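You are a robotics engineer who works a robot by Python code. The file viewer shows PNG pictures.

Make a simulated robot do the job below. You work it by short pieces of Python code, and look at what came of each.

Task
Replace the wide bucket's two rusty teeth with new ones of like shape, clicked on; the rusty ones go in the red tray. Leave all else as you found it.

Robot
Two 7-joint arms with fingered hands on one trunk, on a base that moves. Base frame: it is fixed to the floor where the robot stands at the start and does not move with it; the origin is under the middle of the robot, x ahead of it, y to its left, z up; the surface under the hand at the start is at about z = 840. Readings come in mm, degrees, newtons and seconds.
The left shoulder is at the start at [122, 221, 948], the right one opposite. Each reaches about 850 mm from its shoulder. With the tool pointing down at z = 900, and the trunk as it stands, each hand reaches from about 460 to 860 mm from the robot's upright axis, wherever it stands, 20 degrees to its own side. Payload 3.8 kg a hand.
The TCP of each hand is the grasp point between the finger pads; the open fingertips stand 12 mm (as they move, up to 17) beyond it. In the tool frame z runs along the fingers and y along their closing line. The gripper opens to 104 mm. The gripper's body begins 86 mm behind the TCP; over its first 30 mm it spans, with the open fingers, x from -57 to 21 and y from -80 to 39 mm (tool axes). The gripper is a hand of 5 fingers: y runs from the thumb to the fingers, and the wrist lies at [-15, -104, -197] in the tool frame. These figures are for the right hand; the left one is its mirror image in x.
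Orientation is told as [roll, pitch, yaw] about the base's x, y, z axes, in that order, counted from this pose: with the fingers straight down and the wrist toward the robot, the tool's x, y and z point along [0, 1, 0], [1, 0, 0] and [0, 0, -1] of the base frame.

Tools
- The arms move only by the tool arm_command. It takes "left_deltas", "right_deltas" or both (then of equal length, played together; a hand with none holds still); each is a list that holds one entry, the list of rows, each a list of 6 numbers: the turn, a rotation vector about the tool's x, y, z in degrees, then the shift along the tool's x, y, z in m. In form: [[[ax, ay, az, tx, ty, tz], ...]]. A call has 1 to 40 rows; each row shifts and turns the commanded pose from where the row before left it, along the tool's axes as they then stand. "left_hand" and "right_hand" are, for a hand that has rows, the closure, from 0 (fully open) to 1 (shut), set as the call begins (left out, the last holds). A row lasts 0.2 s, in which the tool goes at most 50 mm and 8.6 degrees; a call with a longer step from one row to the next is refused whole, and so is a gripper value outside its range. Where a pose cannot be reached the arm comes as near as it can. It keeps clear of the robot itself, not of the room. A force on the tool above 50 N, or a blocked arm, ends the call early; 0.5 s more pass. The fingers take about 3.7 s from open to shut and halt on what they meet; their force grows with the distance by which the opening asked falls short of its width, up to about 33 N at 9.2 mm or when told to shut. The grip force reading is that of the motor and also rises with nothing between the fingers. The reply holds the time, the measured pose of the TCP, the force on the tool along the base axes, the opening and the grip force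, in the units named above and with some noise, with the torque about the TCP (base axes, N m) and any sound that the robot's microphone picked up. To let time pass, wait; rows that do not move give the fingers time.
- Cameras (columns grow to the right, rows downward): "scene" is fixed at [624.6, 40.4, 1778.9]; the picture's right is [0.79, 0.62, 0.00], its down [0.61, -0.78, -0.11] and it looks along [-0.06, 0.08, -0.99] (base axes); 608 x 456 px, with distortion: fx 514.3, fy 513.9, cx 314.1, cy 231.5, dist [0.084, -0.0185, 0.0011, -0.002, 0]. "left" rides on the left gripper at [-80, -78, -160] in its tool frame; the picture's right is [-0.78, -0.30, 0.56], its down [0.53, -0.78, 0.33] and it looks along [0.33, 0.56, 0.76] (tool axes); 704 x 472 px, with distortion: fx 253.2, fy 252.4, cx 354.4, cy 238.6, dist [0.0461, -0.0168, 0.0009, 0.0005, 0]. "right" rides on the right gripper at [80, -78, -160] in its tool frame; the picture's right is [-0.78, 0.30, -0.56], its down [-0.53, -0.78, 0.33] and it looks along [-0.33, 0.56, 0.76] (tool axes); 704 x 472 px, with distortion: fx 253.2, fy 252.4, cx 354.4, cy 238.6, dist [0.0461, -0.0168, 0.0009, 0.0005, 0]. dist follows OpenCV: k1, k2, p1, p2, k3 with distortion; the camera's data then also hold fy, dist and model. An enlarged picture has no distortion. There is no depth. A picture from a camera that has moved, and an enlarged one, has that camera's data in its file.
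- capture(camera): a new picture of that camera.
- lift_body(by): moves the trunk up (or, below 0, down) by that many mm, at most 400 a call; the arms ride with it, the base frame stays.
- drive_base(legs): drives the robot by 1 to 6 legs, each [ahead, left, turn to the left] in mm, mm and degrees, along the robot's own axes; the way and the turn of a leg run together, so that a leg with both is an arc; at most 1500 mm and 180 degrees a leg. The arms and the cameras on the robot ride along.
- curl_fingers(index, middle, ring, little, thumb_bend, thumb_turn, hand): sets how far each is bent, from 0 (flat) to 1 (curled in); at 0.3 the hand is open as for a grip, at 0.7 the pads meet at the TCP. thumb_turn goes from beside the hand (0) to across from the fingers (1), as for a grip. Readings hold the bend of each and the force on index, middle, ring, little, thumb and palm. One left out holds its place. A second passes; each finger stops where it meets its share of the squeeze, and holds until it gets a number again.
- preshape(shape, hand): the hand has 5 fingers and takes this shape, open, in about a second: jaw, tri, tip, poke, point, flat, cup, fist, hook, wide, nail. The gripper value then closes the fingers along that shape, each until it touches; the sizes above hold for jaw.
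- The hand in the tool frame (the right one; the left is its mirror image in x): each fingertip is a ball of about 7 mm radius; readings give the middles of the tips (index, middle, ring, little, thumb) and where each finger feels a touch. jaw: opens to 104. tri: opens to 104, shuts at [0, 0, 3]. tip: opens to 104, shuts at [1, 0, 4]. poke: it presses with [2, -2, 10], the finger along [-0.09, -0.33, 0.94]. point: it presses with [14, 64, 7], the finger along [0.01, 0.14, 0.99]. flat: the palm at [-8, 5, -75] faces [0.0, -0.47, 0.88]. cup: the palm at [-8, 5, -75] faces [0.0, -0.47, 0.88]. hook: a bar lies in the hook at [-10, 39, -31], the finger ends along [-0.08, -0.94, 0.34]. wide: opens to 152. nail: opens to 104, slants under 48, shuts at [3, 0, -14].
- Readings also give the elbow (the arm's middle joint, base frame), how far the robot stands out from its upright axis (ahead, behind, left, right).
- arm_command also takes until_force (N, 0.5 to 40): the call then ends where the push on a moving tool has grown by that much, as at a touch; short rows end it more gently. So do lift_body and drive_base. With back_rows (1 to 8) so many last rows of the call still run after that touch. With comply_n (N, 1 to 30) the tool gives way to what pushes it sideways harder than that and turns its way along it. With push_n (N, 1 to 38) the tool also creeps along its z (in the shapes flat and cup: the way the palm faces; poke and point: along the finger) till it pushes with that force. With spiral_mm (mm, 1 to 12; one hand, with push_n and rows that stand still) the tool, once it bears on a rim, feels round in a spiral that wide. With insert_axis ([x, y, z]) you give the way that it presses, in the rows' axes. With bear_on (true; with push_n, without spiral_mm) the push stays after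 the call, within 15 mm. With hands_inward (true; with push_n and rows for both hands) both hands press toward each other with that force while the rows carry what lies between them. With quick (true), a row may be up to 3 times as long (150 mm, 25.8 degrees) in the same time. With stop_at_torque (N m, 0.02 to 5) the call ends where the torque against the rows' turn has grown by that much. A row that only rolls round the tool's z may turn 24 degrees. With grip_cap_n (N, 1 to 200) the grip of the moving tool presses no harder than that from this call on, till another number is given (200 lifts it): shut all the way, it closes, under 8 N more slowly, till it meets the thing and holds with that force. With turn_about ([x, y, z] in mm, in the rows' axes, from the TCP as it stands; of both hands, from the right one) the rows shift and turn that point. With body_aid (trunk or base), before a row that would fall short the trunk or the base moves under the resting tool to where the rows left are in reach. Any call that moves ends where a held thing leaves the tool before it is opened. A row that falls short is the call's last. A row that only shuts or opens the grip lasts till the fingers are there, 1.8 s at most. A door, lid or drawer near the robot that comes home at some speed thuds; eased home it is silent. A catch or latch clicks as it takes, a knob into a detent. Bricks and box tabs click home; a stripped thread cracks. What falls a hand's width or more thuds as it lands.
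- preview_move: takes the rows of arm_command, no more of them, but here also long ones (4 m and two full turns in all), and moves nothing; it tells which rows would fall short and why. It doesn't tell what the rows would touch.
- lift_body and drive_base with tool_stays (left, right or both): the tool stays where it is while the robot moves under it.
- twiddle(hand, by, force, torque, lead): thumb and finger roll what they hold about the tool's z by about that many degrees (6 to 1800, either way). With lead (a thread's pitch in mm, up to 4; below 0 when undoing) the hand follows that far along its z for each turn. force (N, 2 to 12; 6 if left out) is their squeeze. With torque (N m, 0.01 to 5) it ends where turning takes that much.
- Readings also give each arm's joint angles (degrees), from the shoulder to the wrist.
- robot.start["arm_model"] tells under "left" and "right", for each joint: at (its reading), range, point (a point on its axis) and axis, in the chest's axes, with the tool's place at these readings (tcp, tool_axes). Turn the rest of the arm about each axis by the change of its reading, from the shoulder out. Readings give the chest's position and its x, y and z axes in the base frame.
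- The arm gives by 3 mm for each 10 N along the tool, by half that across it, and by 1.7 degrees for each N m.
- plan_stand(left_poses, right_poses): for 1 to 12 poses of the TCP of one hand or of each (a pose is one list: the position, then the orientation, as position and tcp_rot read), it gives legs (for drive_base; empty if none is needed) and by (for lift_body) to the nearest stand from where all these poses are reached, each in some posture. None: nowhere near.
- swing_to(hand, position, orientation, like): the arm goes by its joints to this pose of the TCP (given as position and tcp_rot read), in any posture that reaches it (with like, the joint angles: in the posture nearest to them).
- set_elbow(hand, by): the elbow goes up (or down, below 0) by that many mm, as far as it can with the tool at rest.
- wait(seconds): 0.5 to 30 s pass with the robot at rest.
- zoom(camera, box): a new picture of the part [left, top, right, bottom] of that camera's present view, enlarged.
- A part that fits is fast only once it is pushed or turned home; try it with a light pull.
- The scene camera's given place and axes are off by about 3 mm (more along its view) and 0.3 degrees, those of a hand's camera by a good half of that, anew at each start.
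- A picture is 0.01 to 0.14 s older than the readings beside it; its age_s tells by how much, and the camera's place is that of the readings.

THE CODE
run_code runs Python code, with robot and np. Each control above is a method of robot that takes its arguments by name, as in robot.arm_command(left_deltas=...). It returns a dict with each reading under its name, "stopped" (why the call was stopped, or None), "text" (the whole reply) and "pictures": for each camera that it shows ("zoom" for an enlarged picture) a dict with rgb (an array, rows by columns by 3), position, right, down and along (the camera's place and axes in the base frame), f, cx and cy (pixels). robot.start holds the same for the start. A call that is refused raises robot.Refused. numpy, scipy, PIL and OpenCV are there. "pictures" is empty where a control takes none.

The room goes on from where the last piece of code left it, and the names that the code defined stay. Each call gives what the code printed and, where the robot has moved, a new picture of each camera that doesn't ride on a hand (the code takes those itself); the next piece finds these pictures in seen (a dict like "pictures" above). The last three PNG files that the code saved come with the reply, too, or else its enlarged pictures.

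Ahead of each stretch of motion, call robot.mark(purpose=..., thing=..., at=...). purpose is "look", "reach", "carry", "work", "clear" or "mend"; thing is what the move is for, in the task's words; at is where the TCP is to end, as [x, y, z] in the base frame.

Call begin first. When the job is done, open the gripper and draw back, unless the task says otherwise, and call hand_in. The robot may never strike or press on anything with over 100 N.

Request:
begin()

```text
The code runs in /workdir/runs/start0.
time: 0.0
left_position: [435.1, 239.4, 1174.1]
left_tcp_rot: [0.0, 0.0, -0.1]
left_contact_force: [1.1, -0.9, -0.1]
left_moment: [0.01, 0.0, 0.03]
left_grip_width: 103.8
left_grip_force: 0.0
left_shape: jaw
left_bend: [0.3, 0.3, 0.3, 0.3, 0.3, 0.97]
left_finger forces: [0.0, 0.1, 0.1, 0.1, 0.0, 0.1]
left_fingertips: [[-5.8, 58.0, 3.4], [11.0, 59.1, 3.6], [27.7, 59.9, -1.0], [42.9, 56.4, -19.5], [-0.3, -58.6, 1.5]]
left_joint angles: [168.4, 52.7, -78.3, 92.2, 103.0, -115.2, 43.5]
left_elbow: [233.3, 436.3, 1113.5]
right_position: [517.3, -189.4, 1081.9]
right_tcp_rot: [0.0, 0.0, 0.1]
right_contact_force: [-0.8, -0.9, -1.4]
right_moment: [0.03, -0.05, -0.01]
right_grip_width: 103.5
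right_grip_force: 0.1
right_shape: jaw
right_bend: [0.3, 0.3, 0.3, 0.3, 0.3, 0.97]
right_finger forces: [0.0, 0.0, 0.0, 0.0, 0.0, 0.0]
right_fingertips: [[5.3, 57.9, 3.3], [-11.3, 59.0, 3.7], [-27.6, 58.4, -0.1], [-43.1, 56.5, -18.3], [0.7, -58.7, 1.5]]
right_joint angles: [134.1, 45.7, -54.4, 101.0, 82.5, -115.2, 50.0]
right_elbow: [323.0, -413.4, 1042.8]
trunk travel left (down, up): [-59.0, 398.0]
robot x, y, heading: [-1.6, -0.6, 0.0]
stands out: [593.0, 316.0, 507.0, 492.0]
chest position: [86.6, -0.4, 963.1]
chest axes: [[0.917, 0.0, -0.3989], [0.0, 1.0, 0.0], [0.3989, 0.0, 0.917]]
at 0 s; pictures: scene
```

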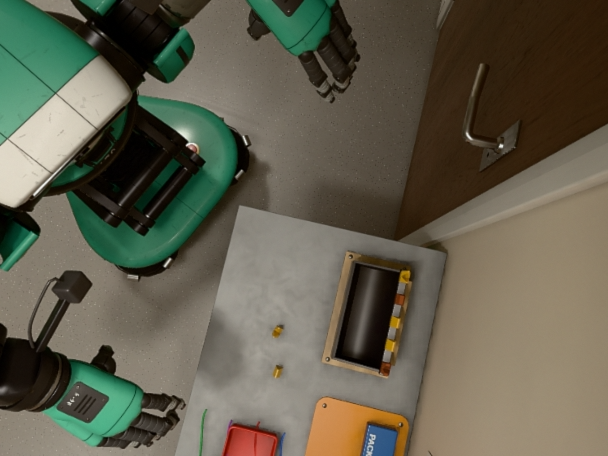

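```python
from PIL import Image
import json
def save(p,name,scale=1):
    im=Image.fromarray(p['rgb'])
    if scale!=1: im=im.resize((int(im.width*scale),int(im.height*scale)),Image.LANCZOS)
    im.save(name)
print(robot.start.keys())
print({k:v for k,v in robot.start['pictures']['scene'].items() if k!='rgb'})
z=robot.zoom(camera='scene',box=[300,235,440,390]); print(z['text']); z1=z['pictures']['zoom']; save(z1,'z1.png')
print({k:v for k,v in z1.items() if k!='rgb'}, z1['rgb'].shape)
l=robot.capture(camera='left'); save(l['pictures']['left'],'l.png',1.5)
r=robot.capture(camera='right'); save(r['pictures']['right'],'r.png',1.5)
print(robot.start['arm_model'])
```

```text
dict_keys(['stopped', 'text', 'time', 'left_position', 'left_tcp_rot', 'left_contact_force', 'left_moment', 'left_grip_width', 'left_grip_force', 'left_shape', 'left_bend', 'left_finger forces', 'left_fingertips', 'left_joint angles', 'left_elbow', 'right_position', 'right_tcp_rot', 'right_contact_force', 'right_moment', 'right_grip_width', 'right_grip_force', 'right_shape', 'right_bend', 'right_finger forces', 'right_fingertips', 'right_joint angles', 'right_elbow', 'trunk travel left (down, up)', 'robot x, y, heading', 'stands out', 'chest position', 'chest axes', 'pictures', 'arm_model'])
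{'position': array([ 624.6,   40.4, 1778.9]), 'right': array([0.7874, 0.6164, 0.    ]), 'down': array([ 0.613 , -0.7831, -0.1052]), 'along': array([-0.0648,  0.0828, -0.9945]), 'f': 514.3, 'cx': 314.1, 'cy': 231.5, 'fy': 513.9, 'dist': array([ 0.084 , -0.0185,  0.0011, -0.002 ,  0.    ]), 'model': 'radial', 'age_s': 0.035}
2.96 times; it has an f, cx and cy of its own
{'position': array([ 624.6,   40.4, 1778.9]), 'right': array([0.7874, 0.6164, 0.    ]), 'down': array([ 0.613 , -0.7831, -0.1052]), 'along': array([-0.0648,  0.0828, -0.9945]), 'f': 1519.8, 'cx': 139.3, 'cy': -10.4, 'age_s': 0.035} (454, 608, 3)
{'left': {'at': [168.44, 52.71, -78.31, 92.16, 102.97, -115.17, 43.51], 'range': [[-66.0, 170.0], [-23.0, 147.0], [-147.0, 147.0], [2.0, 144.0], [-164.0, 164.0], [-115.0, 115.0], [-172.0, 172.0]], 'point': [[39.6, 152.1, 0.1], [39.6, 221.1, 0.1], [50.2, 290.8, 52.1], [73.7, 435.9, 197.3], [72.3, 393.4, 297.7], [61.7, 254.5, 471.8], [109.6, 254.4, 444.8]], 'axis': [[0.0, -1.0, 0.0], [-0.9798, 0.0, 0.2001], [-0.1212, -0.7956, -0.5936], [0.9917, -0.1228, -0.0379], [0.0473, 0.6228, -0.781], [-0.339, -0.7254, -0.599], [-0.8705, 0.0004, 0.4921]], 'slides': [False, False, False, False, False, False, False], 'tcp': [236.2, 239.4, 332.7], 'tool_axes': [[0.0003, 1.0, -0.0004], [0.9169, -0.0001, 0.399], [0.399, -0.0004, -0.9169]]}, 'right': {'at': [134.1, 45.72, -54.35, 100.96, 82.49, -115.17, 49.97], 'range': [[-66.0, 170.0], [-23.0, 147.0], [-147.0, 147.0], [2.0, 144.0], [-164.0, 164.0], [-115.0, 115.0], [-172.0, 172.0]], 'point': [[39.6, -152.1, 0.1], [39.6, -221.1, 0.1], [83.5, -283.8, 42.7], [186.3, -413.4, 166.4], [192.1, -358.3, 260.3], [173.5, -203.7, 420.0], [221.4, -203.7, 392.9]], 'axis': [[0.0, -1.0, 0.0], [0.6962, 0.0, -0.7179], [0.5012, -0.716, 0.486], [-0.8653,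 -0.4069, 0.2928], [-0.0835, 0.693, 0.716], [0.377, -0.6432, 0.6665], [0.8704, 0.0, -0.4923]], 'slides': [False, False, False, False, False, False, False], 'tcp': [348.0, -188.7, 280.8], 'tool_axes': [[0.0, 1.0, 0.0], [0.917, 0.0, 0.3989], [0.3989, 0.0, -0.917]]}}
at 0 s; pictures: z1.png, l.png, r.png
```

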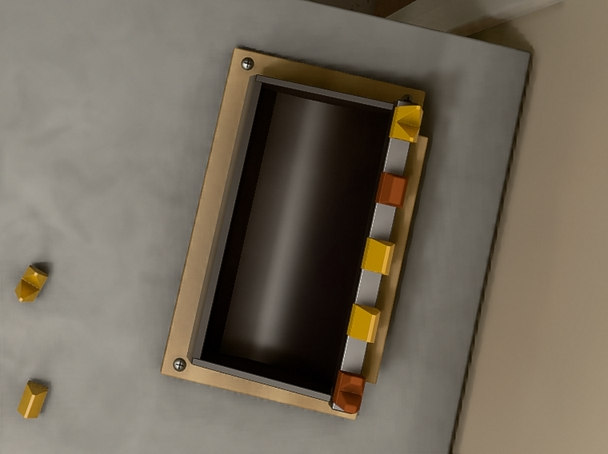

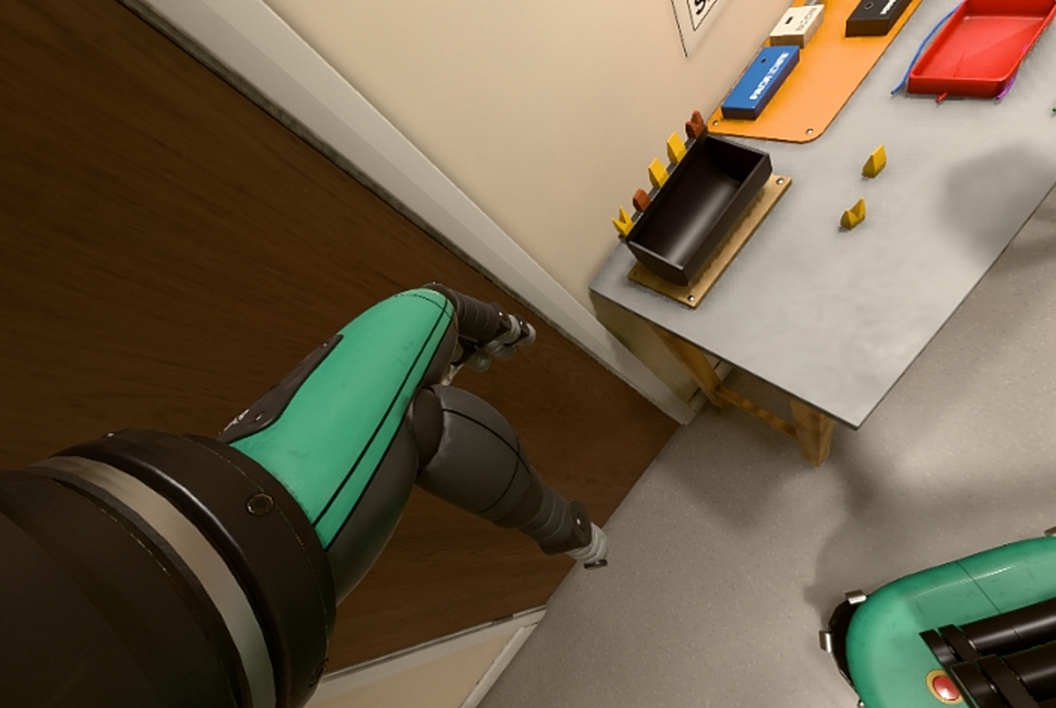

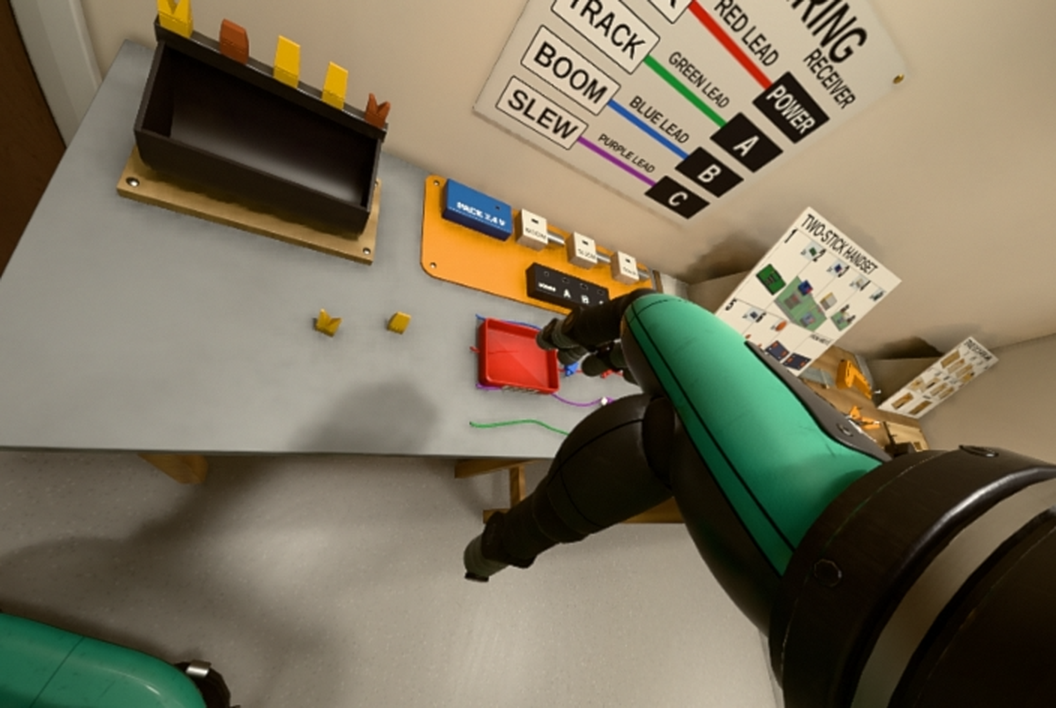

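```python
def zoom(cam,box,name=None):
    z=robot.zoom(camera=cam,box=box); p=z['pictures']['zoom']
    if name: save(p,name)
    return p
zr1=zoom('right',[90,0,270,110],'a.png')
zr2=zoom('right',[190,180,290,250],'b.png')
zr3=zoom('right',[480,130,680,320],'c.png')
```

```text
at 0 s; pictures: a.png, b.png, c.png
```

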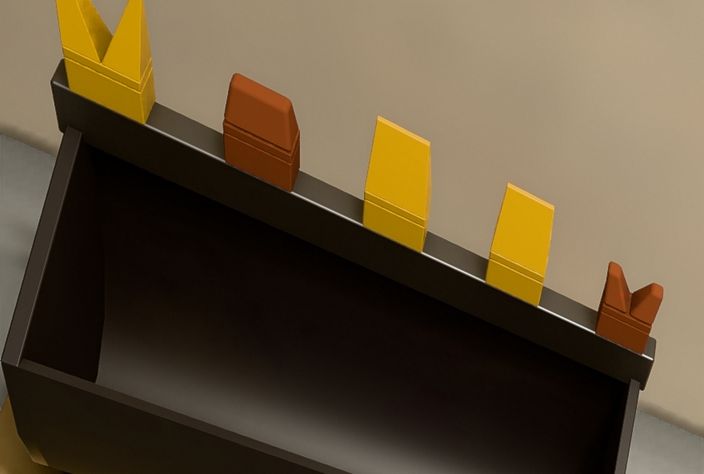

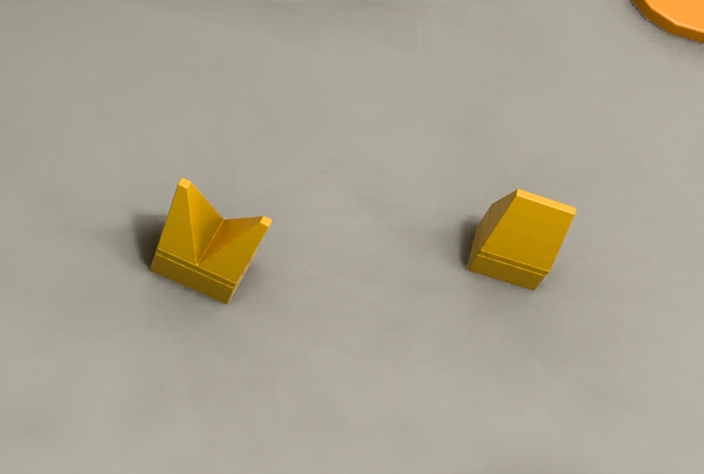

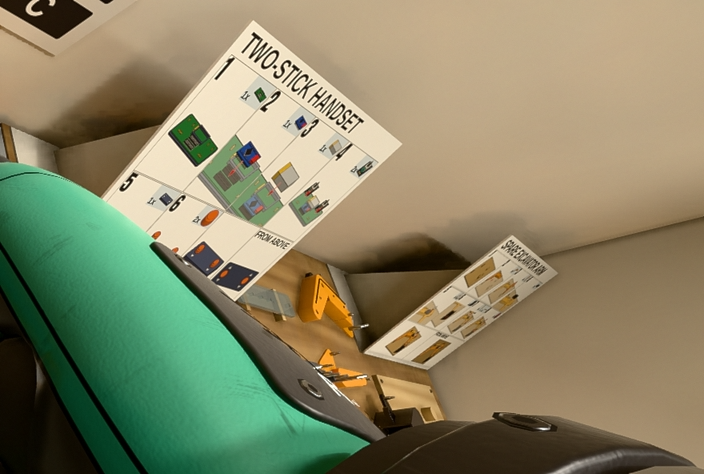

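```python
zs1=zoom('scene',[360,255,440,325],'a.png')
zs2=zoom('scene',[350,315,430,385],'b.png')
zs3=zoom('scene',[235,315,325,385],'c.png')
```

```text
at 0 s; pictures: a.png, b.png, c.png
```

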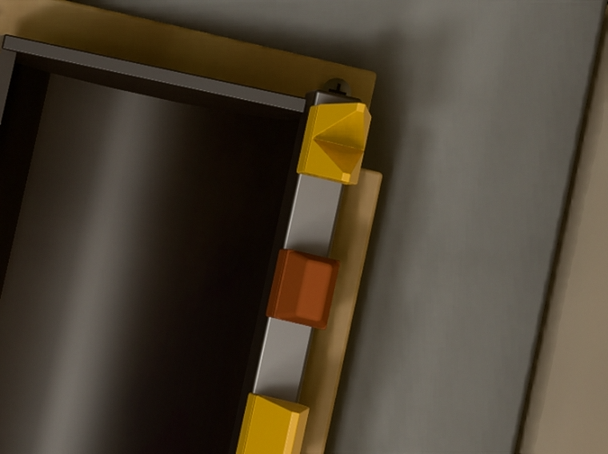

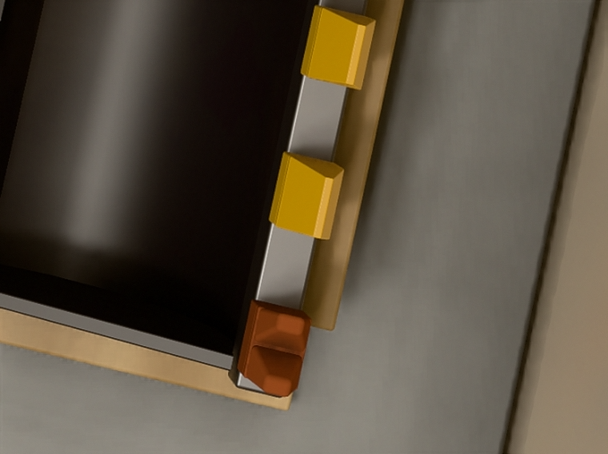

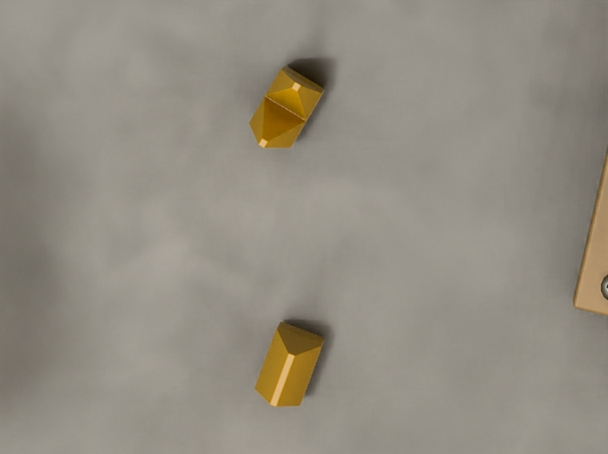

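```python
import cv2
from scipy.spatial.transform import Rotation as Rot
np.set_printoptions(precision=2,suppress=True,linewidth=160)
def ray(p,uv):
    u,v=uv
    if 'dist' in p and p.get('dist') is not None:
        K=np.array([[p['f'],0,p['cx']],[0,p.get('fy',p['f']),p['cy']],[0,0,1]])
        x,y=cv2.undistortPoints(np.array([[[u,v]]],float),K,np.array(p['dist']))[0,0]
    else:
        x=(u-p['cx'])/p['f']; y=(v-p['cy'])/p.get('fy',p['f'])
    d=np.array(p['along'])+x*np.array(p['right'])+y*np.array(p['down'])
    return np.array(p['position'],float),d/np.linalg.norm(d)
def tri(*obs):
    A=np.zeros((3,3));b=np.zeros(3);rs=[ray(p,uv) for p,uv in obs]
    for o,d in rs:
        M=np.eye(3)-np.outer(d,d);A+=M;b+=M@o
    X=np.linalg.solve(A,b)
    return X,[round(float(np.linalg.norm(np.cross(X-o,d))),2) for o,d in rs]
def onz(p,uv,z):
    o,d=ray(p,uv);return o+d*(z-o[2])/d[2]
def proj(p,X):
    X=np.atleast_2d(X)-np.array(p['position'])
    x=X@p['right']/(X@p['along']);y=X@p['down']/(X@p['along'])
    if 'dist' in p and p.get('dist') is not None:
        k1,k2,p1,p2,k3=p['dist'];r2=x*x+y*y;s=1+k1*r2+k2*r2*r2+k3*r2**3
        x,y=x*s+2*p1*x*y+p2*(r2+2*x*x),y*s+p1*(r2+2*y*y)+2*p2*x*y
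    return np.stack([p['f']*x+p['cx'],p.get('fy',p['f'])*y+p['cy']],-1)
print('A tips',tri((zs3,(296,87)),(zr2,(185,182))),tri((zs3,(263,143)),(zr2,(266,220))))
print('B ridge',tri((zs3,(291,356)),(zr2,(518,193))),tri((zs3,(273,405)),(zr2,(574,211))))
print('A base',tri((zs3,(249,122)),(zr2,(227,303))),tri((zs3,(284,66)),(zr2,(150,268))))
print('B base',tri((zs3,(255,387)),(zr2,(535,290))),tri((zs3,(281,321)),(zr2,(467,268))))
print('t3 ridge',tri((zs2,(372,20)),(zr1,(378,118))),tri((zs2,(355,87)),(zr1,(431,143))))
print('t4 ridge',tri((zs2,(340,167)),(zr1,(509,185))),tri((zs2,(323,238)),(zr1,(554,207))))
zl1=zoom('left',[395,60,515,180],'a.png')
zl2=zoom('left',[530,85,630,165],'b.png')
zr4=zoom('right',[295,195,405,285],'c.png')
```

```text
A tips (array([620.15, -52.47, 868.28]), [2.61, 2.61]) (array([622.5 , -69.41, 867.76]), [2.56, 2.56])
B ridge (array([ 663.31, -108.59,  866.08]), [2.27, 2.27]) (array([ 667.53, -121.47,  866.06]), [2.22, 2.22])
A base (array([615.61, -70.87, 835.39]), [3.08, 3.08]) (array([613.75, -53.42, 834.76]), [2.77, 2.77])
B base (array([ 662.01, -126.01,  832.48]), [3.0, 3.0]) (array([ 656.74, -108.6 ,  832.61]), [2.16, 2.16])
t3 ridge (array([758.3 ,  85.19, 974.49]), [1.63, 1.63]) (array([763.86,  70.96, 975.99]), [2.45, 2.45])
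t4 ridge (array([773.53,  52.55, 974.37]), [0.65, 0.65]) (array([779.34,  38.42, 975.43]), [2.2, 2.2])
at 0 s; pictures: a.png, b.png, c.png
```

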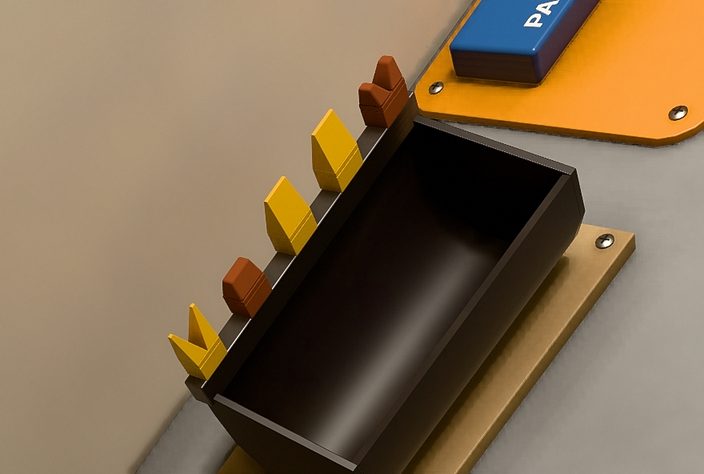

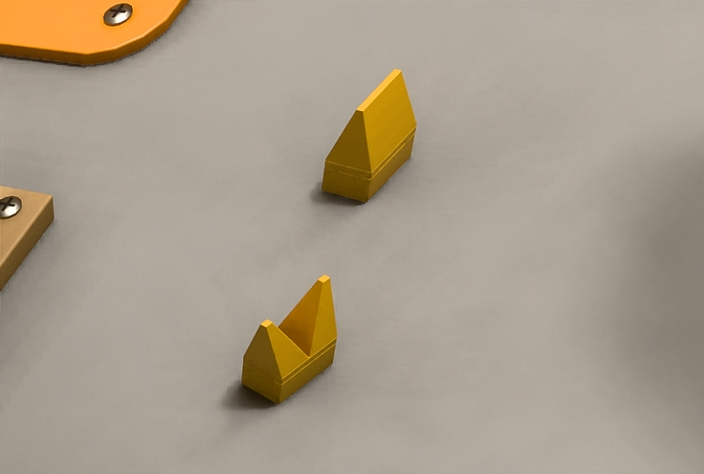

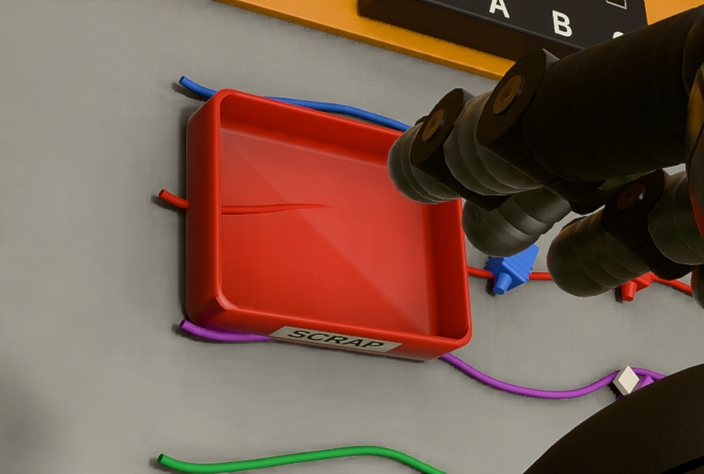

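```python
S0=robot.start['pictures']['scene']
for nm,uv in dict(fl=(240,206),fr=(176,455),bl=(447,252),br=(407,455),tray1=(231,424),tray2=(279,434)).items():
    X=onz(S0,uv,838); print(nm,X, X[:2]@[0.906,0.423])
R0=r['pictures']['right'];L0=l['pictures']['left']
for uv in [(222,92),(218,305),(468,342)]:
    print(onz(zr4,uv,858))
zr5=zoom('right',[95,0,212,78],'a.png')
zr6=zoom('right',[170,20,287,98],'b.png')
zl3=zoom('left',[385,65,502,143],'c.png')
poses=[[745,111,955,0,0,25],[745,111,1010,0,0,25],[792,13,955,0,0,25],[792,13,1010,0,0,25],[621,-61,850,0,0,8],[665,-115,850,0,0,18],[690,-245,880,0,0,10]]
print(robot.plan_stand(right_poses=poses))
```

```text
fl [426.49  71.8  838.  ] 416.7695427795507
fr [ 615.01 -332.59  838.  ] 416.5136200976069
bl [777.35 238.62 838.  ] 805.2142050061063
br [929.87 -88.21 838.  ] 805.1462457830381
tray1 [ 657.63 -236.57  838.  ] 495.7413728370574
tray2 [ 734.2 -198.4  838. ] 581.2637262983726
[ 731.63 -198.8   858.  ]
[ 655.71 -230.7   858.  ]
[ 700.81 -328.72  858.  ]
{'stopped': None, 'text': 'legs: [[150.0, 150.0, 0.0]]\nby: 0.0', 'legs': [[150.0, 150.0, 0.0]], 'by': 0.0, 'pictures': {}}
at 0 s; pictures: scene, a.png, b.png, c.png
```

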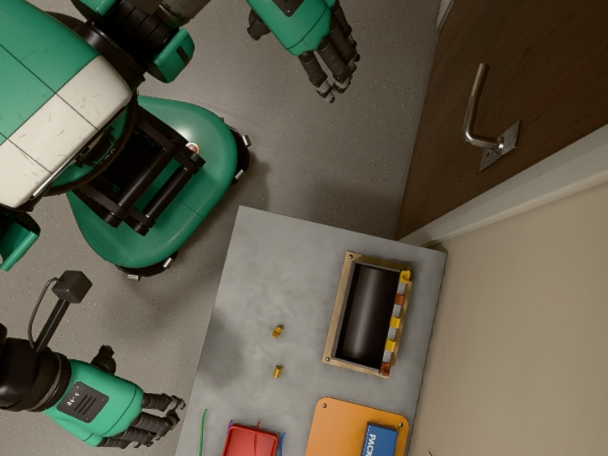

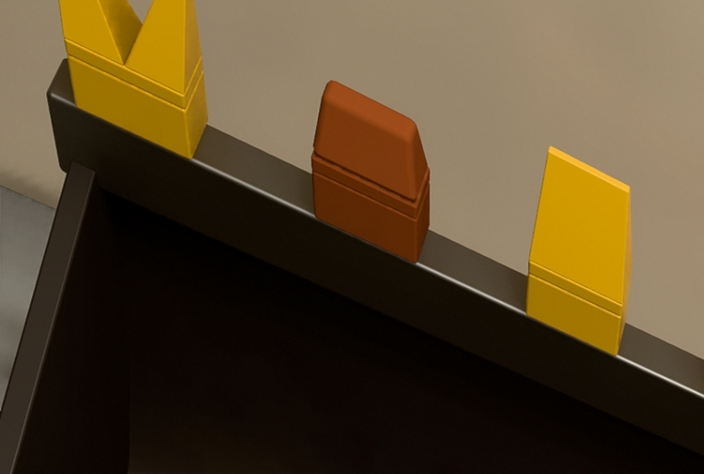

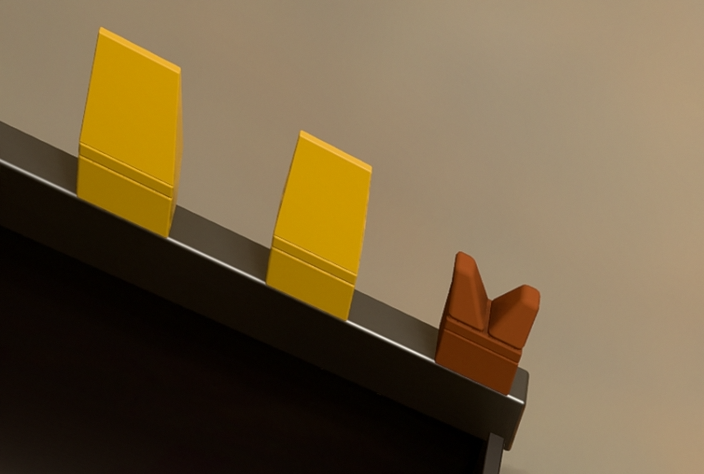

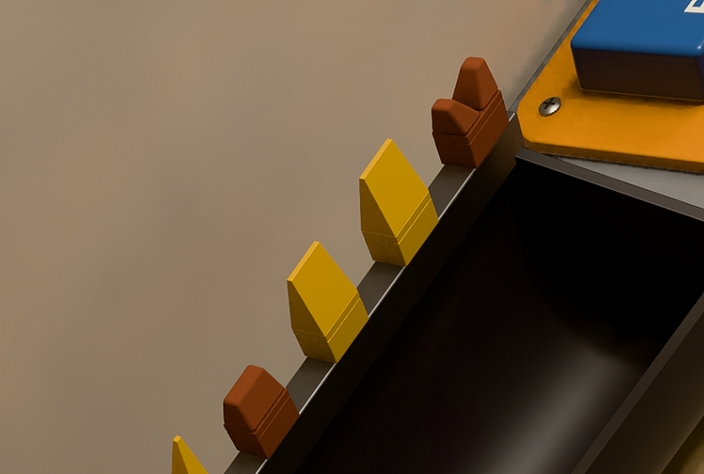

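```python
F=dict(t3rl=[(zr6,(101,30)),(zl3,(289,279))],t3rr=[(zr6,(180,70)),(zl3,(317,242))],
t4rl=[(zr6,(302,133)),(zl3,(362,179))],t4rr=[(zr6,(371,168)),(zl3,(389,140))],
t2bl=[(zr5,(315,217)),(zl3,(267,458))],t2br=[(zr5,(416,263)),(zl3,(299,414))],
t3bl=[(zr6,(78,195)),(zl3,(335,362))],t3br=[(zr6,(167,237)),(zl3,(368,319))],
t4bl=[(zr6,(267,283)),(zl3,(405,266))],t4br=[(zr6,(346,320)),(zl3,(438,221))],
t5bl=[(zr6,(435,361)),(zl3,(476,168))],t5br=[(zr6,(507,395)),(zl3,(509,122))],
Atl=[(zr2,(185,182)),(zl2,(266,323))],Atr=[(zr2,(266,220)),(zl2,(324,278))],
Abl=[(zr2,(150,268)),(zl2,(279,404))],Abr=[(zr2,(227,303)),(zl2,(333,364))],
Btl=[(zr2,(518,193)),(zl2,(361,110))],Btr=[(zr2,(574,211)),(zl2,(398,71))],
Bbl=[(zr2,(467,268)),(zl2,(365,203))],Bbr=[(zr2,(535,290)),(zl2,(411,157))])
a=np.radians(25);N=np.array([np.cos(a),np.sin(a),0]);T=np.array([-np.sin(a),np.cos(a),0]);Z=np.array([0,0,1.])
for k,o in F.items():
    X,e=tri(*o);print(k,X,e,'n,t',round(X@N,1),round(X@T,1))
```

```text
t3rl [750.51  82.07 980.85] [0.33, 0.33] n,t 714.9 -242.8
t3rr [756.23  69.84 980.6 ] [0.03, 0.03] n,t 714.9 -256.3
t4rl [765.94  49.71 980.22] [0.03, 0.03] n,t 715.2 -278.6
t4rr [771.7   37.58 980.29] [0.0, 0.0] n,t 715.3 -292.1
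t2bl [729.22 113.25 947.59] [0.63, 0.63] n,t 708.8 -205.5
t2br [736.22  98.27 947.53] [0.49, 0.49] n,t 708.8 -222.1
t3bl [744.93  81.   947.27] [0.47, 0.47] n,t 709.4 -241.4
t3br [751.61  66.06 946.98] [0.25, 0.25] n,t 709.1 -257.8
t4bl [760.23  48.53 946.74] [0.3, 0.3] n,t 709.5 -277.3
t4br [766.69  33.54 946.98] [0.29, 0.29] n,t 709.0 -293.6
t5bl [774.9   16.02 946.91] [0.25, 0.25] n,t 709.1 -313.0
t5br [781.75   0.95 946.92] [0.32, 0.32] n,t 708.9 -329.5
Atl [616.68 -51.03 874.88] [0.95, 0.95] n,t 537.3 -306.9
Atr [618.81 -67.75 874.97] [0.96, 0.96] n,t 532.2 -322.9
Abl [610.15 -51.88 842.22] [0.93, 0.93] n,t 531.1 -304.9
Abr [612.62 -68.55 841.12] [0.9, 0.9] n,t 526.3 -321.0
Btl [ 658.66 -106.39  874.02] [0.84, 0.84] n,t 552.0 -374.8
Btr [ 662.78 -119.04  874.  ] [0.75, 0.75] n,t 550.4 -388.0
Bbl [ 652.65 -106.49  840.42] [0.8, 0.8] n,t 546.5 -372.3
Bbr [ 657.63 -122.78  840.05] [0.73, 0.73] n,t 544.1 -389.2
at 0 s; pictures: none, as the robot has not moved
```

```python
from scipy.optimize import least_squares
R0m=np.array([[0,1,0],[1,0,0],[0,0,-1.]]).T
def Rtool(rpy): return Rot.from_euler('xyz',rpy,degrees=True).as_matrix()@R0m
AM=robot.start['arm_model']['right']
def fk(q,AM=AM):
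    R=np.eye(3);t=np.zeros(3);pts=[]
    for i in range(7):
        p=np.array(AM['point'][i]);ax=np.array(AM['axis'][i]);ax/=np.linalg.norm(ax)
        pts.append(R@p+t)
        Ri=Rot.from_rotvec(ax*np.radians(q[i]-AM['at'][i])).as_matrix()
        t=R@(p-Ri@p)+t;R=R@Ri
    return R@np.array(AM['tcp'])+t,R@np.array(AM['tool_axes']).T,pts
C0=np.array(robot.start['chest position']);CA0=np.array(robot.start['chest axes']).T
p,Rr,_=fk(AM['at']);print(CA0@p+C0,CA0@Rr)
lo,hi=np.array(AM['range']).T
def ik(P,rpy,base,q0=None,dz=0):
    Rb=Rot.from_euler('z',base[2],degrees=True).as_matrix();C=Rb@C0+[base[0],base[1],dz];CA=Rb@CA0
    Pc=CA.T@(np.array(P)-C);Rc=CA.T@Rtool(rpy)
    def f(q):
        p,R,_=fk(q);m=np.minimum(q-lo,hi-q)
        return np.r_[p-Pc,300*Rot.from_matrix(R@Rc.T).as_rotvec(),0.02*np.maximum(0,25-m)]
    s=least_squares(f,np.clip(AM['at'] if q0 is None else q0,lo+1,hi-1),bounds=(lo,hi),max_nfev=80)
    return s.x,np.linalg.norm(s.fun[:6]),CA@fk(s.x)[2][3]+C
def nt(n,t,z): return N*n+T*t+Z*z
TP=dict(t2=(nt(715,-213.8,957),25),t2h=(nt(715,-213.8,1005),25),t5=(nt(715,-321.2,957),25),t5h=(nt(715,-321.2,1005),25),A=([617.7,-59.4,852],8),B=([660.7,-112.7,852],18),tray=([715,-262,865],15))
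for base in [(0,0,0),(80,0,0),(0,0,20),(50,25,15),(60,60,20)]:
    print(base)
    for k,(P,y) in TP.items():
        q,e,el=ik(P,[0,0,y],base);print('  ',k,q.round(0),round(e,1),el.round(0))
```

```text
[ 517.73 -189.1  1081.78] [[ 0.  1. -0.]
 [ 1.  0.  0.]
 [ 0.  0. -1.]]
(0, 0, 0)
   t2 [131. -21. -53.  11.  59. -74.   7.] 4.3 [ 369.  -94. 1044.]
   t2h [135. -21. -50.  11.  57. -77.   7.] 18.3 [ 363.  -98. 1063.]
   t5 [129. -12. -45.  11.  53. -74.  -4.] 8.4 [ 388. -140. 1043.]
   t5h [134. -11. -56.  11.  65. -76.  -3.] 22.2 [ 381. -143. 1062.]
   A [117.  37. -77. 104.  65. -84.  58.] 0.0 [ 373. -374.  969.]
   B [114.  42. -74.  96.  71. -76.  36.] 0.0 [ 358. -397.  958.]
   tray [110.  49. -66.  80.  75. -75.  13.] 0.0 [ 334. -425.  948.]
(80, 0, 0)
   t2 [127.   2. -72.  62.  72. -83.  35.] 0.0 [ 485. -204. 1025.]
   t2h [137.  -1. -79.  53.  84. -81.  31.] 0.0 [ 467. -190. 1071.]
   t5 [122.  12. -65.  62.  69. -84.  23.] 0.0 [ 489. -255. 1004.]
   t5h [127.   7. -61.  53.  69. -88.  19.] 0.0 [ 485. -231. 1029.]
   A [118.  43. -77. 122.  67. -90.  69.] 0.0 [ 435. -399.  974.]
   B [109.  50. -67. 115.  69. -83.  45.] 0.0 [ 411. -429.  942.]
   tray [ 85.  53. -34. 102.  65. -90.  18.] 0.0 [ 383. -443.  879.]
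(0, 0, 20)
   t2 [118.  27. -59.  68.  61. -90.  29.] 0.0 [ 482. -177.  985.]
   t2h [128.  24. -66.  60.  68. -90.  26.] 0.0 [ 474. -166. 1027.]
   t5 [120.  37. -61.  64.  67. -86.  17.] 0.0 [ 475. -227.  989.]
   t5h [125.  32. -59.  55.  66. -90.  13.] 0.0 [ 474. -204. 1016.]
   A [106.  71. -63. 123.  66. -90.  59.] 0.0 [ 396. -377.  945.]
   B [ 84.  75. -39. 114.  70. -83.  35.] 0.0 [ 374. -394.  920.]
   tray [ 75.  85. -30.  95.  80. -76.  13.] 0.0 [ 335. -422.  942.]
(50, 25, 15)
   t2 [121.  29. -65.  79.  68. -90.  36.] 0.0 [ 512. -202.  994.]
   t2h [130.  27. -70.  72.  74. -90.  34.] 0.0 [ 504. -193. 1035.]
   t5 [118.  38. -61.  76.  70. -88.  23.] 0.0 [ 502. -250.  982.]
   t5h [127.  36. -65.  69.  74. -90.  21.] 0.0 [ 500. -237. 1018.]
   A [111.  72. -67. 130.  69. -90.  63.] 0.0 [ 410. -386.  954.]
   B [ 84.  76. -39. 122.  72. -83.  38.] 0.0 [ 384. -403.  923.]
   tray [ 75.  88. -32. 103.  84. -73.  14.] 0.0 [ 334. -430.  952.]
(60, 60, 20)
   t2 [123.  45. -68.  91.  73. -90.  38.] 0.0 [ 522. -208.  995.]
   t2h [133.  43. -75.  85.  80. -90.  36.] 0.0 [ 516. -199. 1034.]
   t5 [116.  54. -59.  86.  73. -90.  23.] 0.0 [ 507. -247.  973.]
   t5h [130.  52. -70.  79.  80. -90.  22.] 0.0 [ 504. -239. 1016.]
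   A [ 71.  91. -26. 137.  75. -85.  58.] 0.0 [ 374. -372.  961.]
   B [ 71. 103. -32. 126.  87. -65.  34.] 0.0 [ 330. -384. 1001.]
   tray [ 66. 113. -38. 103. 105. -56.   5.] 0.0 [ 299. -382. 1035.]
at 0 s; pictures: none, as the robot has not moved
```

```python
last=robot.start
def show(s,extra=()):
    global last
    last=s
    keys=['time','stopped','right_position','right_tcp_rot','right_contact_force','right_moment','right_grip_width','right_grip_force','right_finger forces','right_fingertips']+list(extra)
    for k in keys:
        if k in s: print(k,s[k])
def pose(s=None):
    s=s or last
    return np.array(s['right_position'],float),Rtool(s['right_tcp_rot'])
def cap(cam='right'):
    return robot.capture(camera=cam)['pictures'][cam]
robot.mark(purpose='reach',thing='rusty chisel tooth on the wide bucket',at=list(nt(715,-213.8,958)))
s=robot.drive_base(legs=[[0,0,20]]);print(s['text'])
s=robot.preshape(shape='tip',hand='right');show(s)
R1=cap();save(R1,'a.png',1.5)
L1=cap('left');save(L1,'b.png')
```

```text
time: 1.8
left_position: [327.5, 374.2, 1174.5]
left_tcp_rot: [-0.2, 0.0, 19.9]
left_contact_force: [0.3, -0.4, -0.8]
left_moment: [0.0, 0.02, -0.01]
left_grip_width: 103.8
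left_grip_force: 0.0
left_shape: jaw
left_bend: [0.3, 0.3, 0.3, 0.3, 0.3, 0.97]
left_finger forces: [0.0, 0.0, 0.0, 0.0, 0.1, 0.0]
left_fingertips: [[-5.8, 58.0, 3.4], [11.0, 59.1, 3.6], [27.7, 59.9, -1.0], [42.9, 56.4, -19.5], [-0.3, -58.6, 1.5]]
left_joint angles: [168.4, 52.7, -78.3, 92.1, 103.0, -115.2, 43.5]
left_elbow: [70.1, 487.3, 1116.3]
right_position: [549.9, -1.5, 1082.4]
right_tcp_rot: [0.0, 0.1, 20.0]
right_contact_force: [-0.5, 0.3, -0.2]
right_moment: [-0.01, 0.02, 0.02]
right_grip_width: 103.5
right_grip_force: 0.1
right_shape: jaw
right_bend: [0.3, 0.3, 0.3, 0.3, 0.3, 0.97]
right_finger forces: [0.1, 0.0, 0.1, 0.0, 0.0, 0.1]
right_fingertips: [[5.3, 57.9, 3.3], [-11.3, 59.0, 3.7], [-27.6, 58.4, -0.1], [-43.1, 56.5, -18.3], [0.7, -58.7, 1.5]]
right_joint angles: [134.1, 45.8, -54.3, 101.0, 82.5, -115.2, 50.0]
right_elbow: [444.6, -277.8, 1044.3]
trunk travel left (down, up): [-59.0, 398.0]
robot x, y, heading: [-0.5, 1.4, 19.8]
stands out: [593.0, 355.0, 508.0, 492.0]
chest position: [79.4, 30.7, 963.2]
chest axes: [[0.8623, 0.3122, -0.3988], [-0.3405, 0.9402, -0.0003], [0.3749, 0.1361, 0.917]]
time 2.7
stopped None
right_position [550.4, -1.3, 1081.5]
right_tcp_rot [0.0, 0.1, 19.9]
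right_contact_force [0.8, 0.4, 0.1]
right_moment [-0.04, 0.0, 0.01]
right_grip_width 97.8
right_grip_force 0.1
right_finger forces [0.0, 0.0, 0.0, 0.0, 0.1, 0.0]
right_fingertips [[-1.1, 57.6, 1.5], [-9.3, -2.8, -43.1], [-25.0, -8.2, -51.1], [-35.8, -8.4, -56.4], [0.7, -58.7, 1.5]]
at 3 s; pictures: scene, a.png, b.png
```

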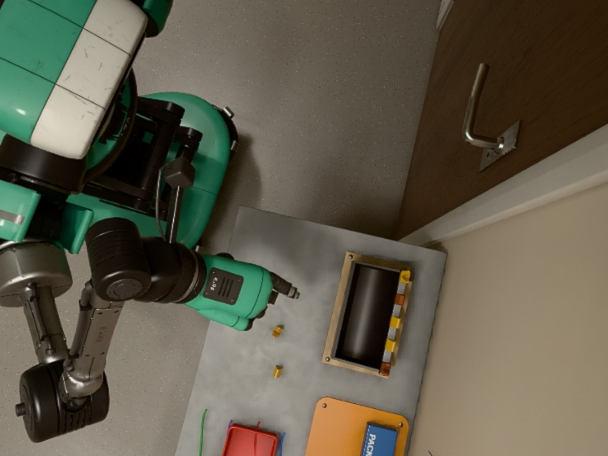

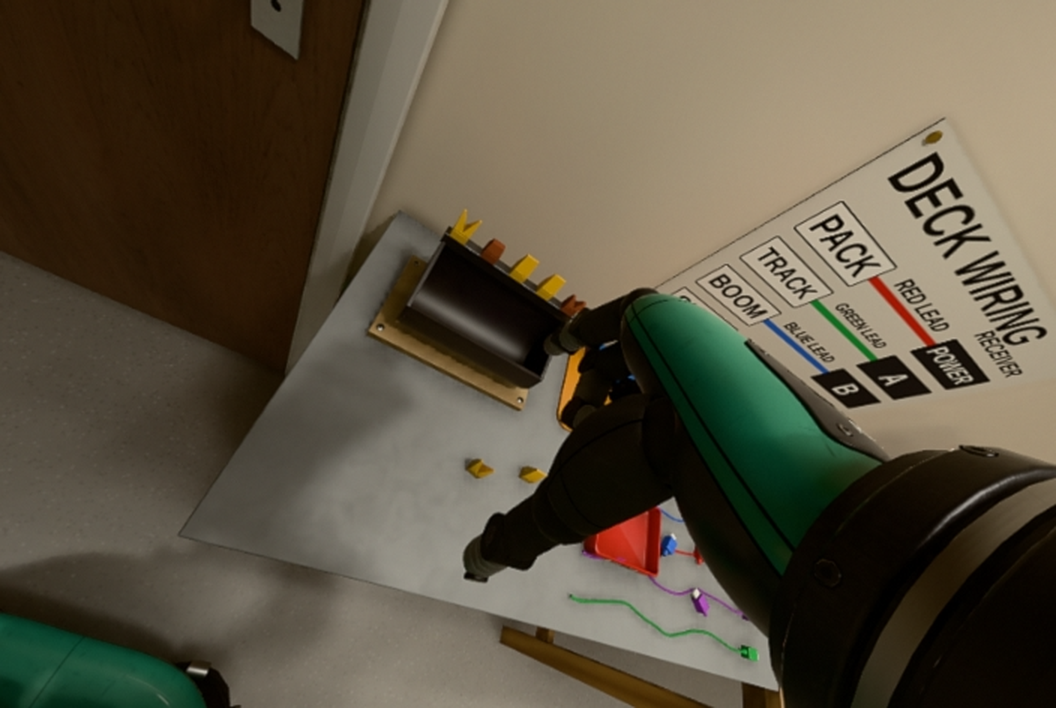

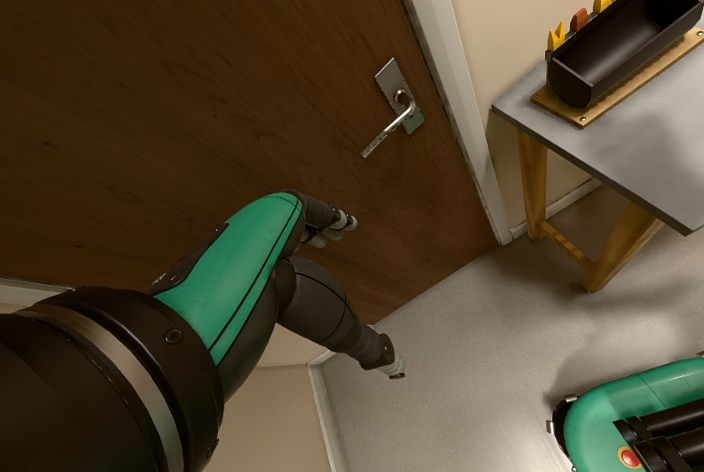

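```python
def zat(cam,X,name=None,k=6,P=None):
    P=P or cap(cam);H,W=P['rgb'].shape[:2];u,v=proj(P,X)[0];w,h=W/k/2,H/k/2
    u=min(max(u,w),W-w);v=min(max(v,h),H-h)
    return zoom(cam,[float(u-w),float(v-h),float(u+w),float(v+h)],name)
z1a=zat('right',nt(715,-245,962),'a.png',P=R1)
z1b=zat('right',[635,-80,855],'b.png',P=R1)
from scipy.interpolate import CubicSpline,PchipInterpolator
def rows_from(P,Rs,p0,r0):
    rows=[];p,r=p0,r0
    for q,rr in zip(P,Rs):
        rows.append([float(x) for x in np.r_[Rot.from_matrix(r.T@rr).as_rotvec(degrees=True),r.T@(q-p)/1000]]);p,r=q,rr
    return rows
def bez(ctrl,n=400):
    from scipy.interpolate import BSpline
    c=np.array(ctrl,float);k=min(3,len(c)-1);kn=np.r_[[0]*k,np.linspace(0,1,len(c)-k+1),[1]*k]
    return BSpline(kn,c,k)(np.linspace(0,1,n))
def plan(ctrl,rpy,step=28,nmin=3,start=None):
    p0,r0=start or pose();C=bez([p0]+list(ctrl));d=np.r_[0,np.cumsum(np.linalg.norm(np.diff(C,axis=0),axis=1))]
    rv=Rot.from_matrix(r0.T@Rtool(rpy)).as_rotvec()
    n=int(max(nmin,np.ceil(d[-1]/step),np.ceil(np.degrees(np.linalg.norm(rv))/5)))
    u=np.arange(1,n+1)/n;u=3*u*u-2*u**3
    P=np.stack([np.interp(u*d[-1],d,C[:,i]) for i in range(3)],1)
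    Rs=[r0@Rot.from_rotvec(rv*x).as_matrix() for x in u]
    return rows_from(P,Rs,p0,r0),P
def go(ctrl,rpy,step=28,nmin=3,start=None,**kw):
    rows,P=plan(ctrl,rpy,step,nmin,start)
    s=robot.arm_command(right_deltas=[rows],**kw);show(s);return s
rows,P=plan([nt(690,-214,1060),nt(715,-213.8,1005)],[0,0,25],nmin=12)
print(robot.preview_move(right_deltas=[rows])['text'])
s=go([nt(690,-214,1060),nt(715,-213.8,1005)],[0,0,25],nmin=12,right_hand=0.7)
print(s['right_joint angles'])
R2=cap();save(R2,'c.png',1.5)
```

```text
every row is in reach
right fingertips at the last pose, as now bent (base frame): [[791.0, 133.0, 1004.0], [739.0, 98.0, 1053.0], [743.0, 83.0, 1061.0], [746.0, 72.0, 1067.0], [684.0, 83.0, 1004.0]]
time 9.1
stopped None
right_position [737.5, 108.6, 1007.9]
right_tcp_rot [0.1, -0.3, 24.8]
right_contact_force [-0.7, 0.2, -0.3]
right_moment [-0.02, -0.02, 0.02]
right_grip_width 31.8
right_grip_force 0.1
right_finger forces [0.0, 0.1, 0.0, 0.1, 0.0, 0.0]
right_fingertips [[-0.1, 22.3, 3.3], [-8.8, -4.7, -46.8], [-24.6, -6.6, -54.4], [-36.9, -7.9, -61.7], [0.0, -23.7, 3.7]]
[131.3, 25.5, -73.0, 59.5, 73.5, -86.7, 27.6]
at 9 s; pictures: scene, a.png, b.png, c.png
```

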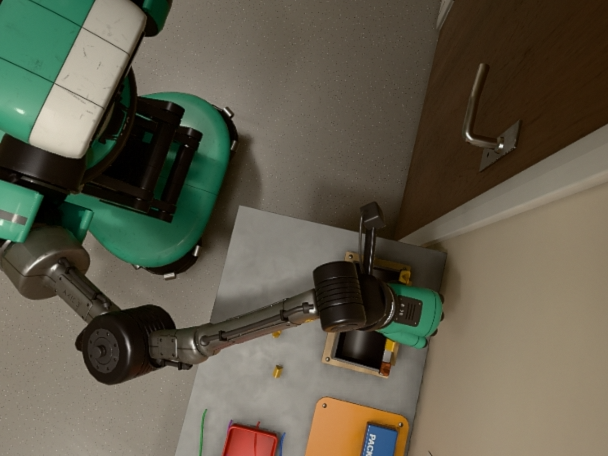

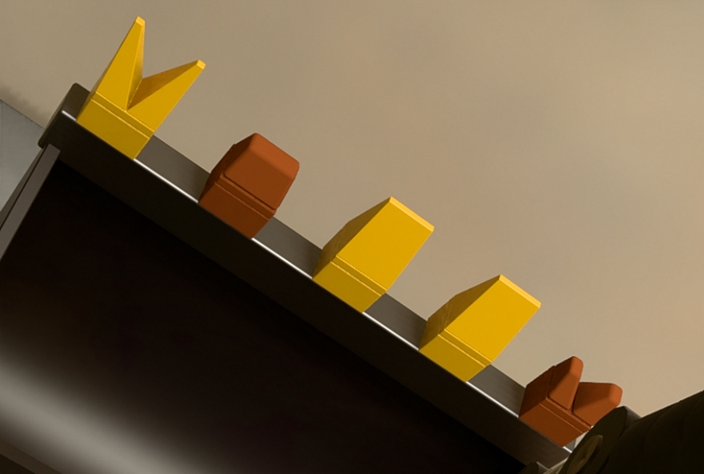

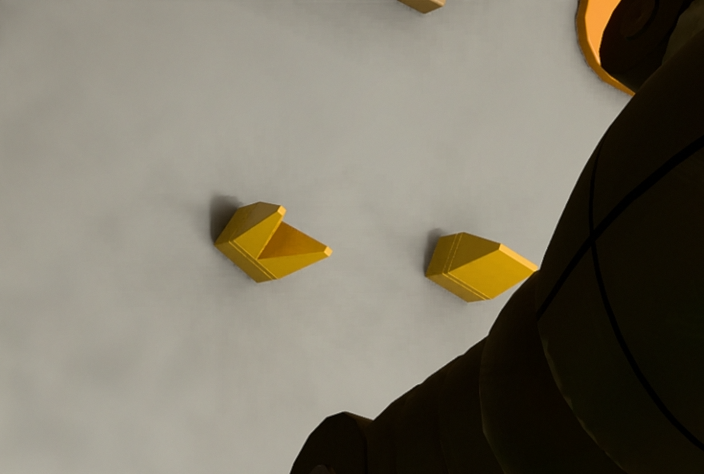

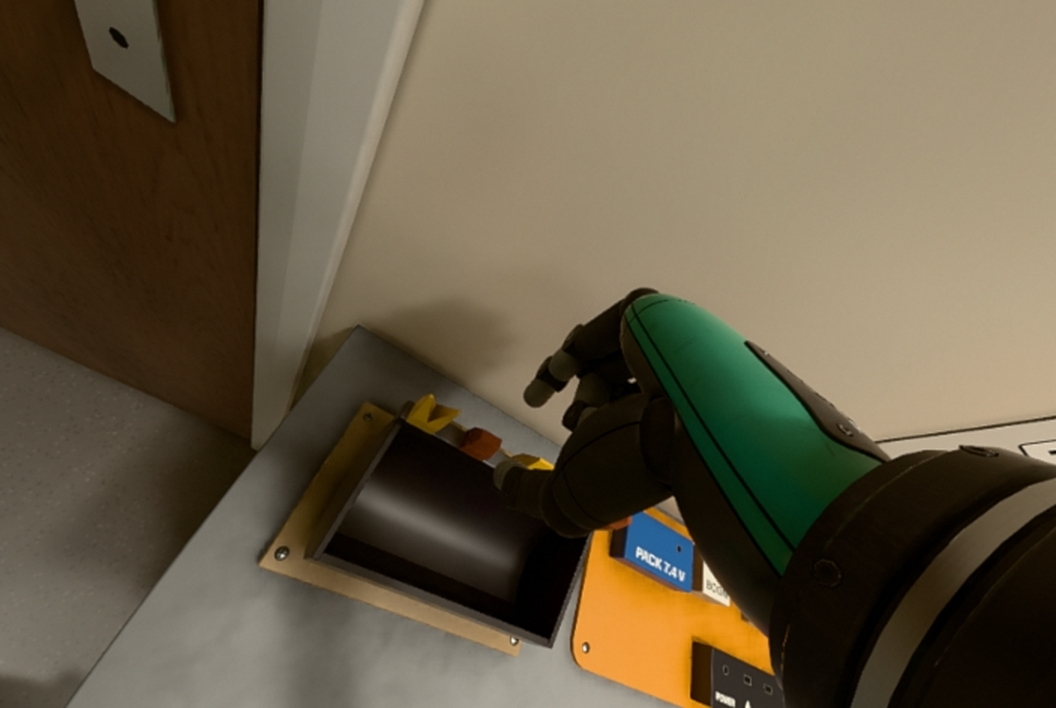

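```python
def bright(p,name,g=0.6,scale=1.5,pts=None,segs=None):
    im=(255*(p['rgb']/255.)**g).astype(np.uint8)
    im=cv2.resize(im,None,fx=scale,fy=scale,interpolation=cv2.INTER_CUBIC)
    f=lambda uv:tuple(int(round(((c+0.5)*scale-0.5)*16)) for c in uv)
    if pts is not None:
        for uv in proj(p,np.array(pts)): cv2.circle(im,f(uv),40,(0,255,255),1,cv2.LINE_AA,4)
    if segs is not None:
        for a_,b_ in segs:
            uv=proj(p,np.array([a_,b_]));cv2.line(im,f(uv[0]),f(uv[1]),(0,255,255),1,cv2.LINE_AA,4)
    Image.fromarray(im).save(name)
z2a=zat('right',nt(715,-213.8,958),P=R2)
p,Rr=pose();tips=[p+Rr@np.array(t) for t in last['right_fingertips']]
pts=[tri(*F[k])[0] for k in ['t2bl','t2br','t3bl','t3br','t3rl','t3rr']]+[tips[0],tips[4]]
bright(z2a,'a.png',pts=pts,scale=2)
bright(z1a,'b.png',g=0.8,pts=pts,scale=2)
zl4=zat('left',nt(715,-213.8,958));bright(zl4,'c.png',pts=pts,scale=1.5)
print({k:v for k,v in z2a.items() if k!='rgb'})
```

```text
{'position': array([ 634.4,  147.4, 1167.2]), 'right': array([ 0.59, -0.58,  0.56]), 'down': array([-0.48, -0.81, -0.34]), 'along': array([ 0.65, -0.07, -0.76]), 'f': 1526.8, 'cx': 565.5, 'cy': -112.3, 'age_s': 0.027}
at 9 s; pictures: a.png, b.png, c.png
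```

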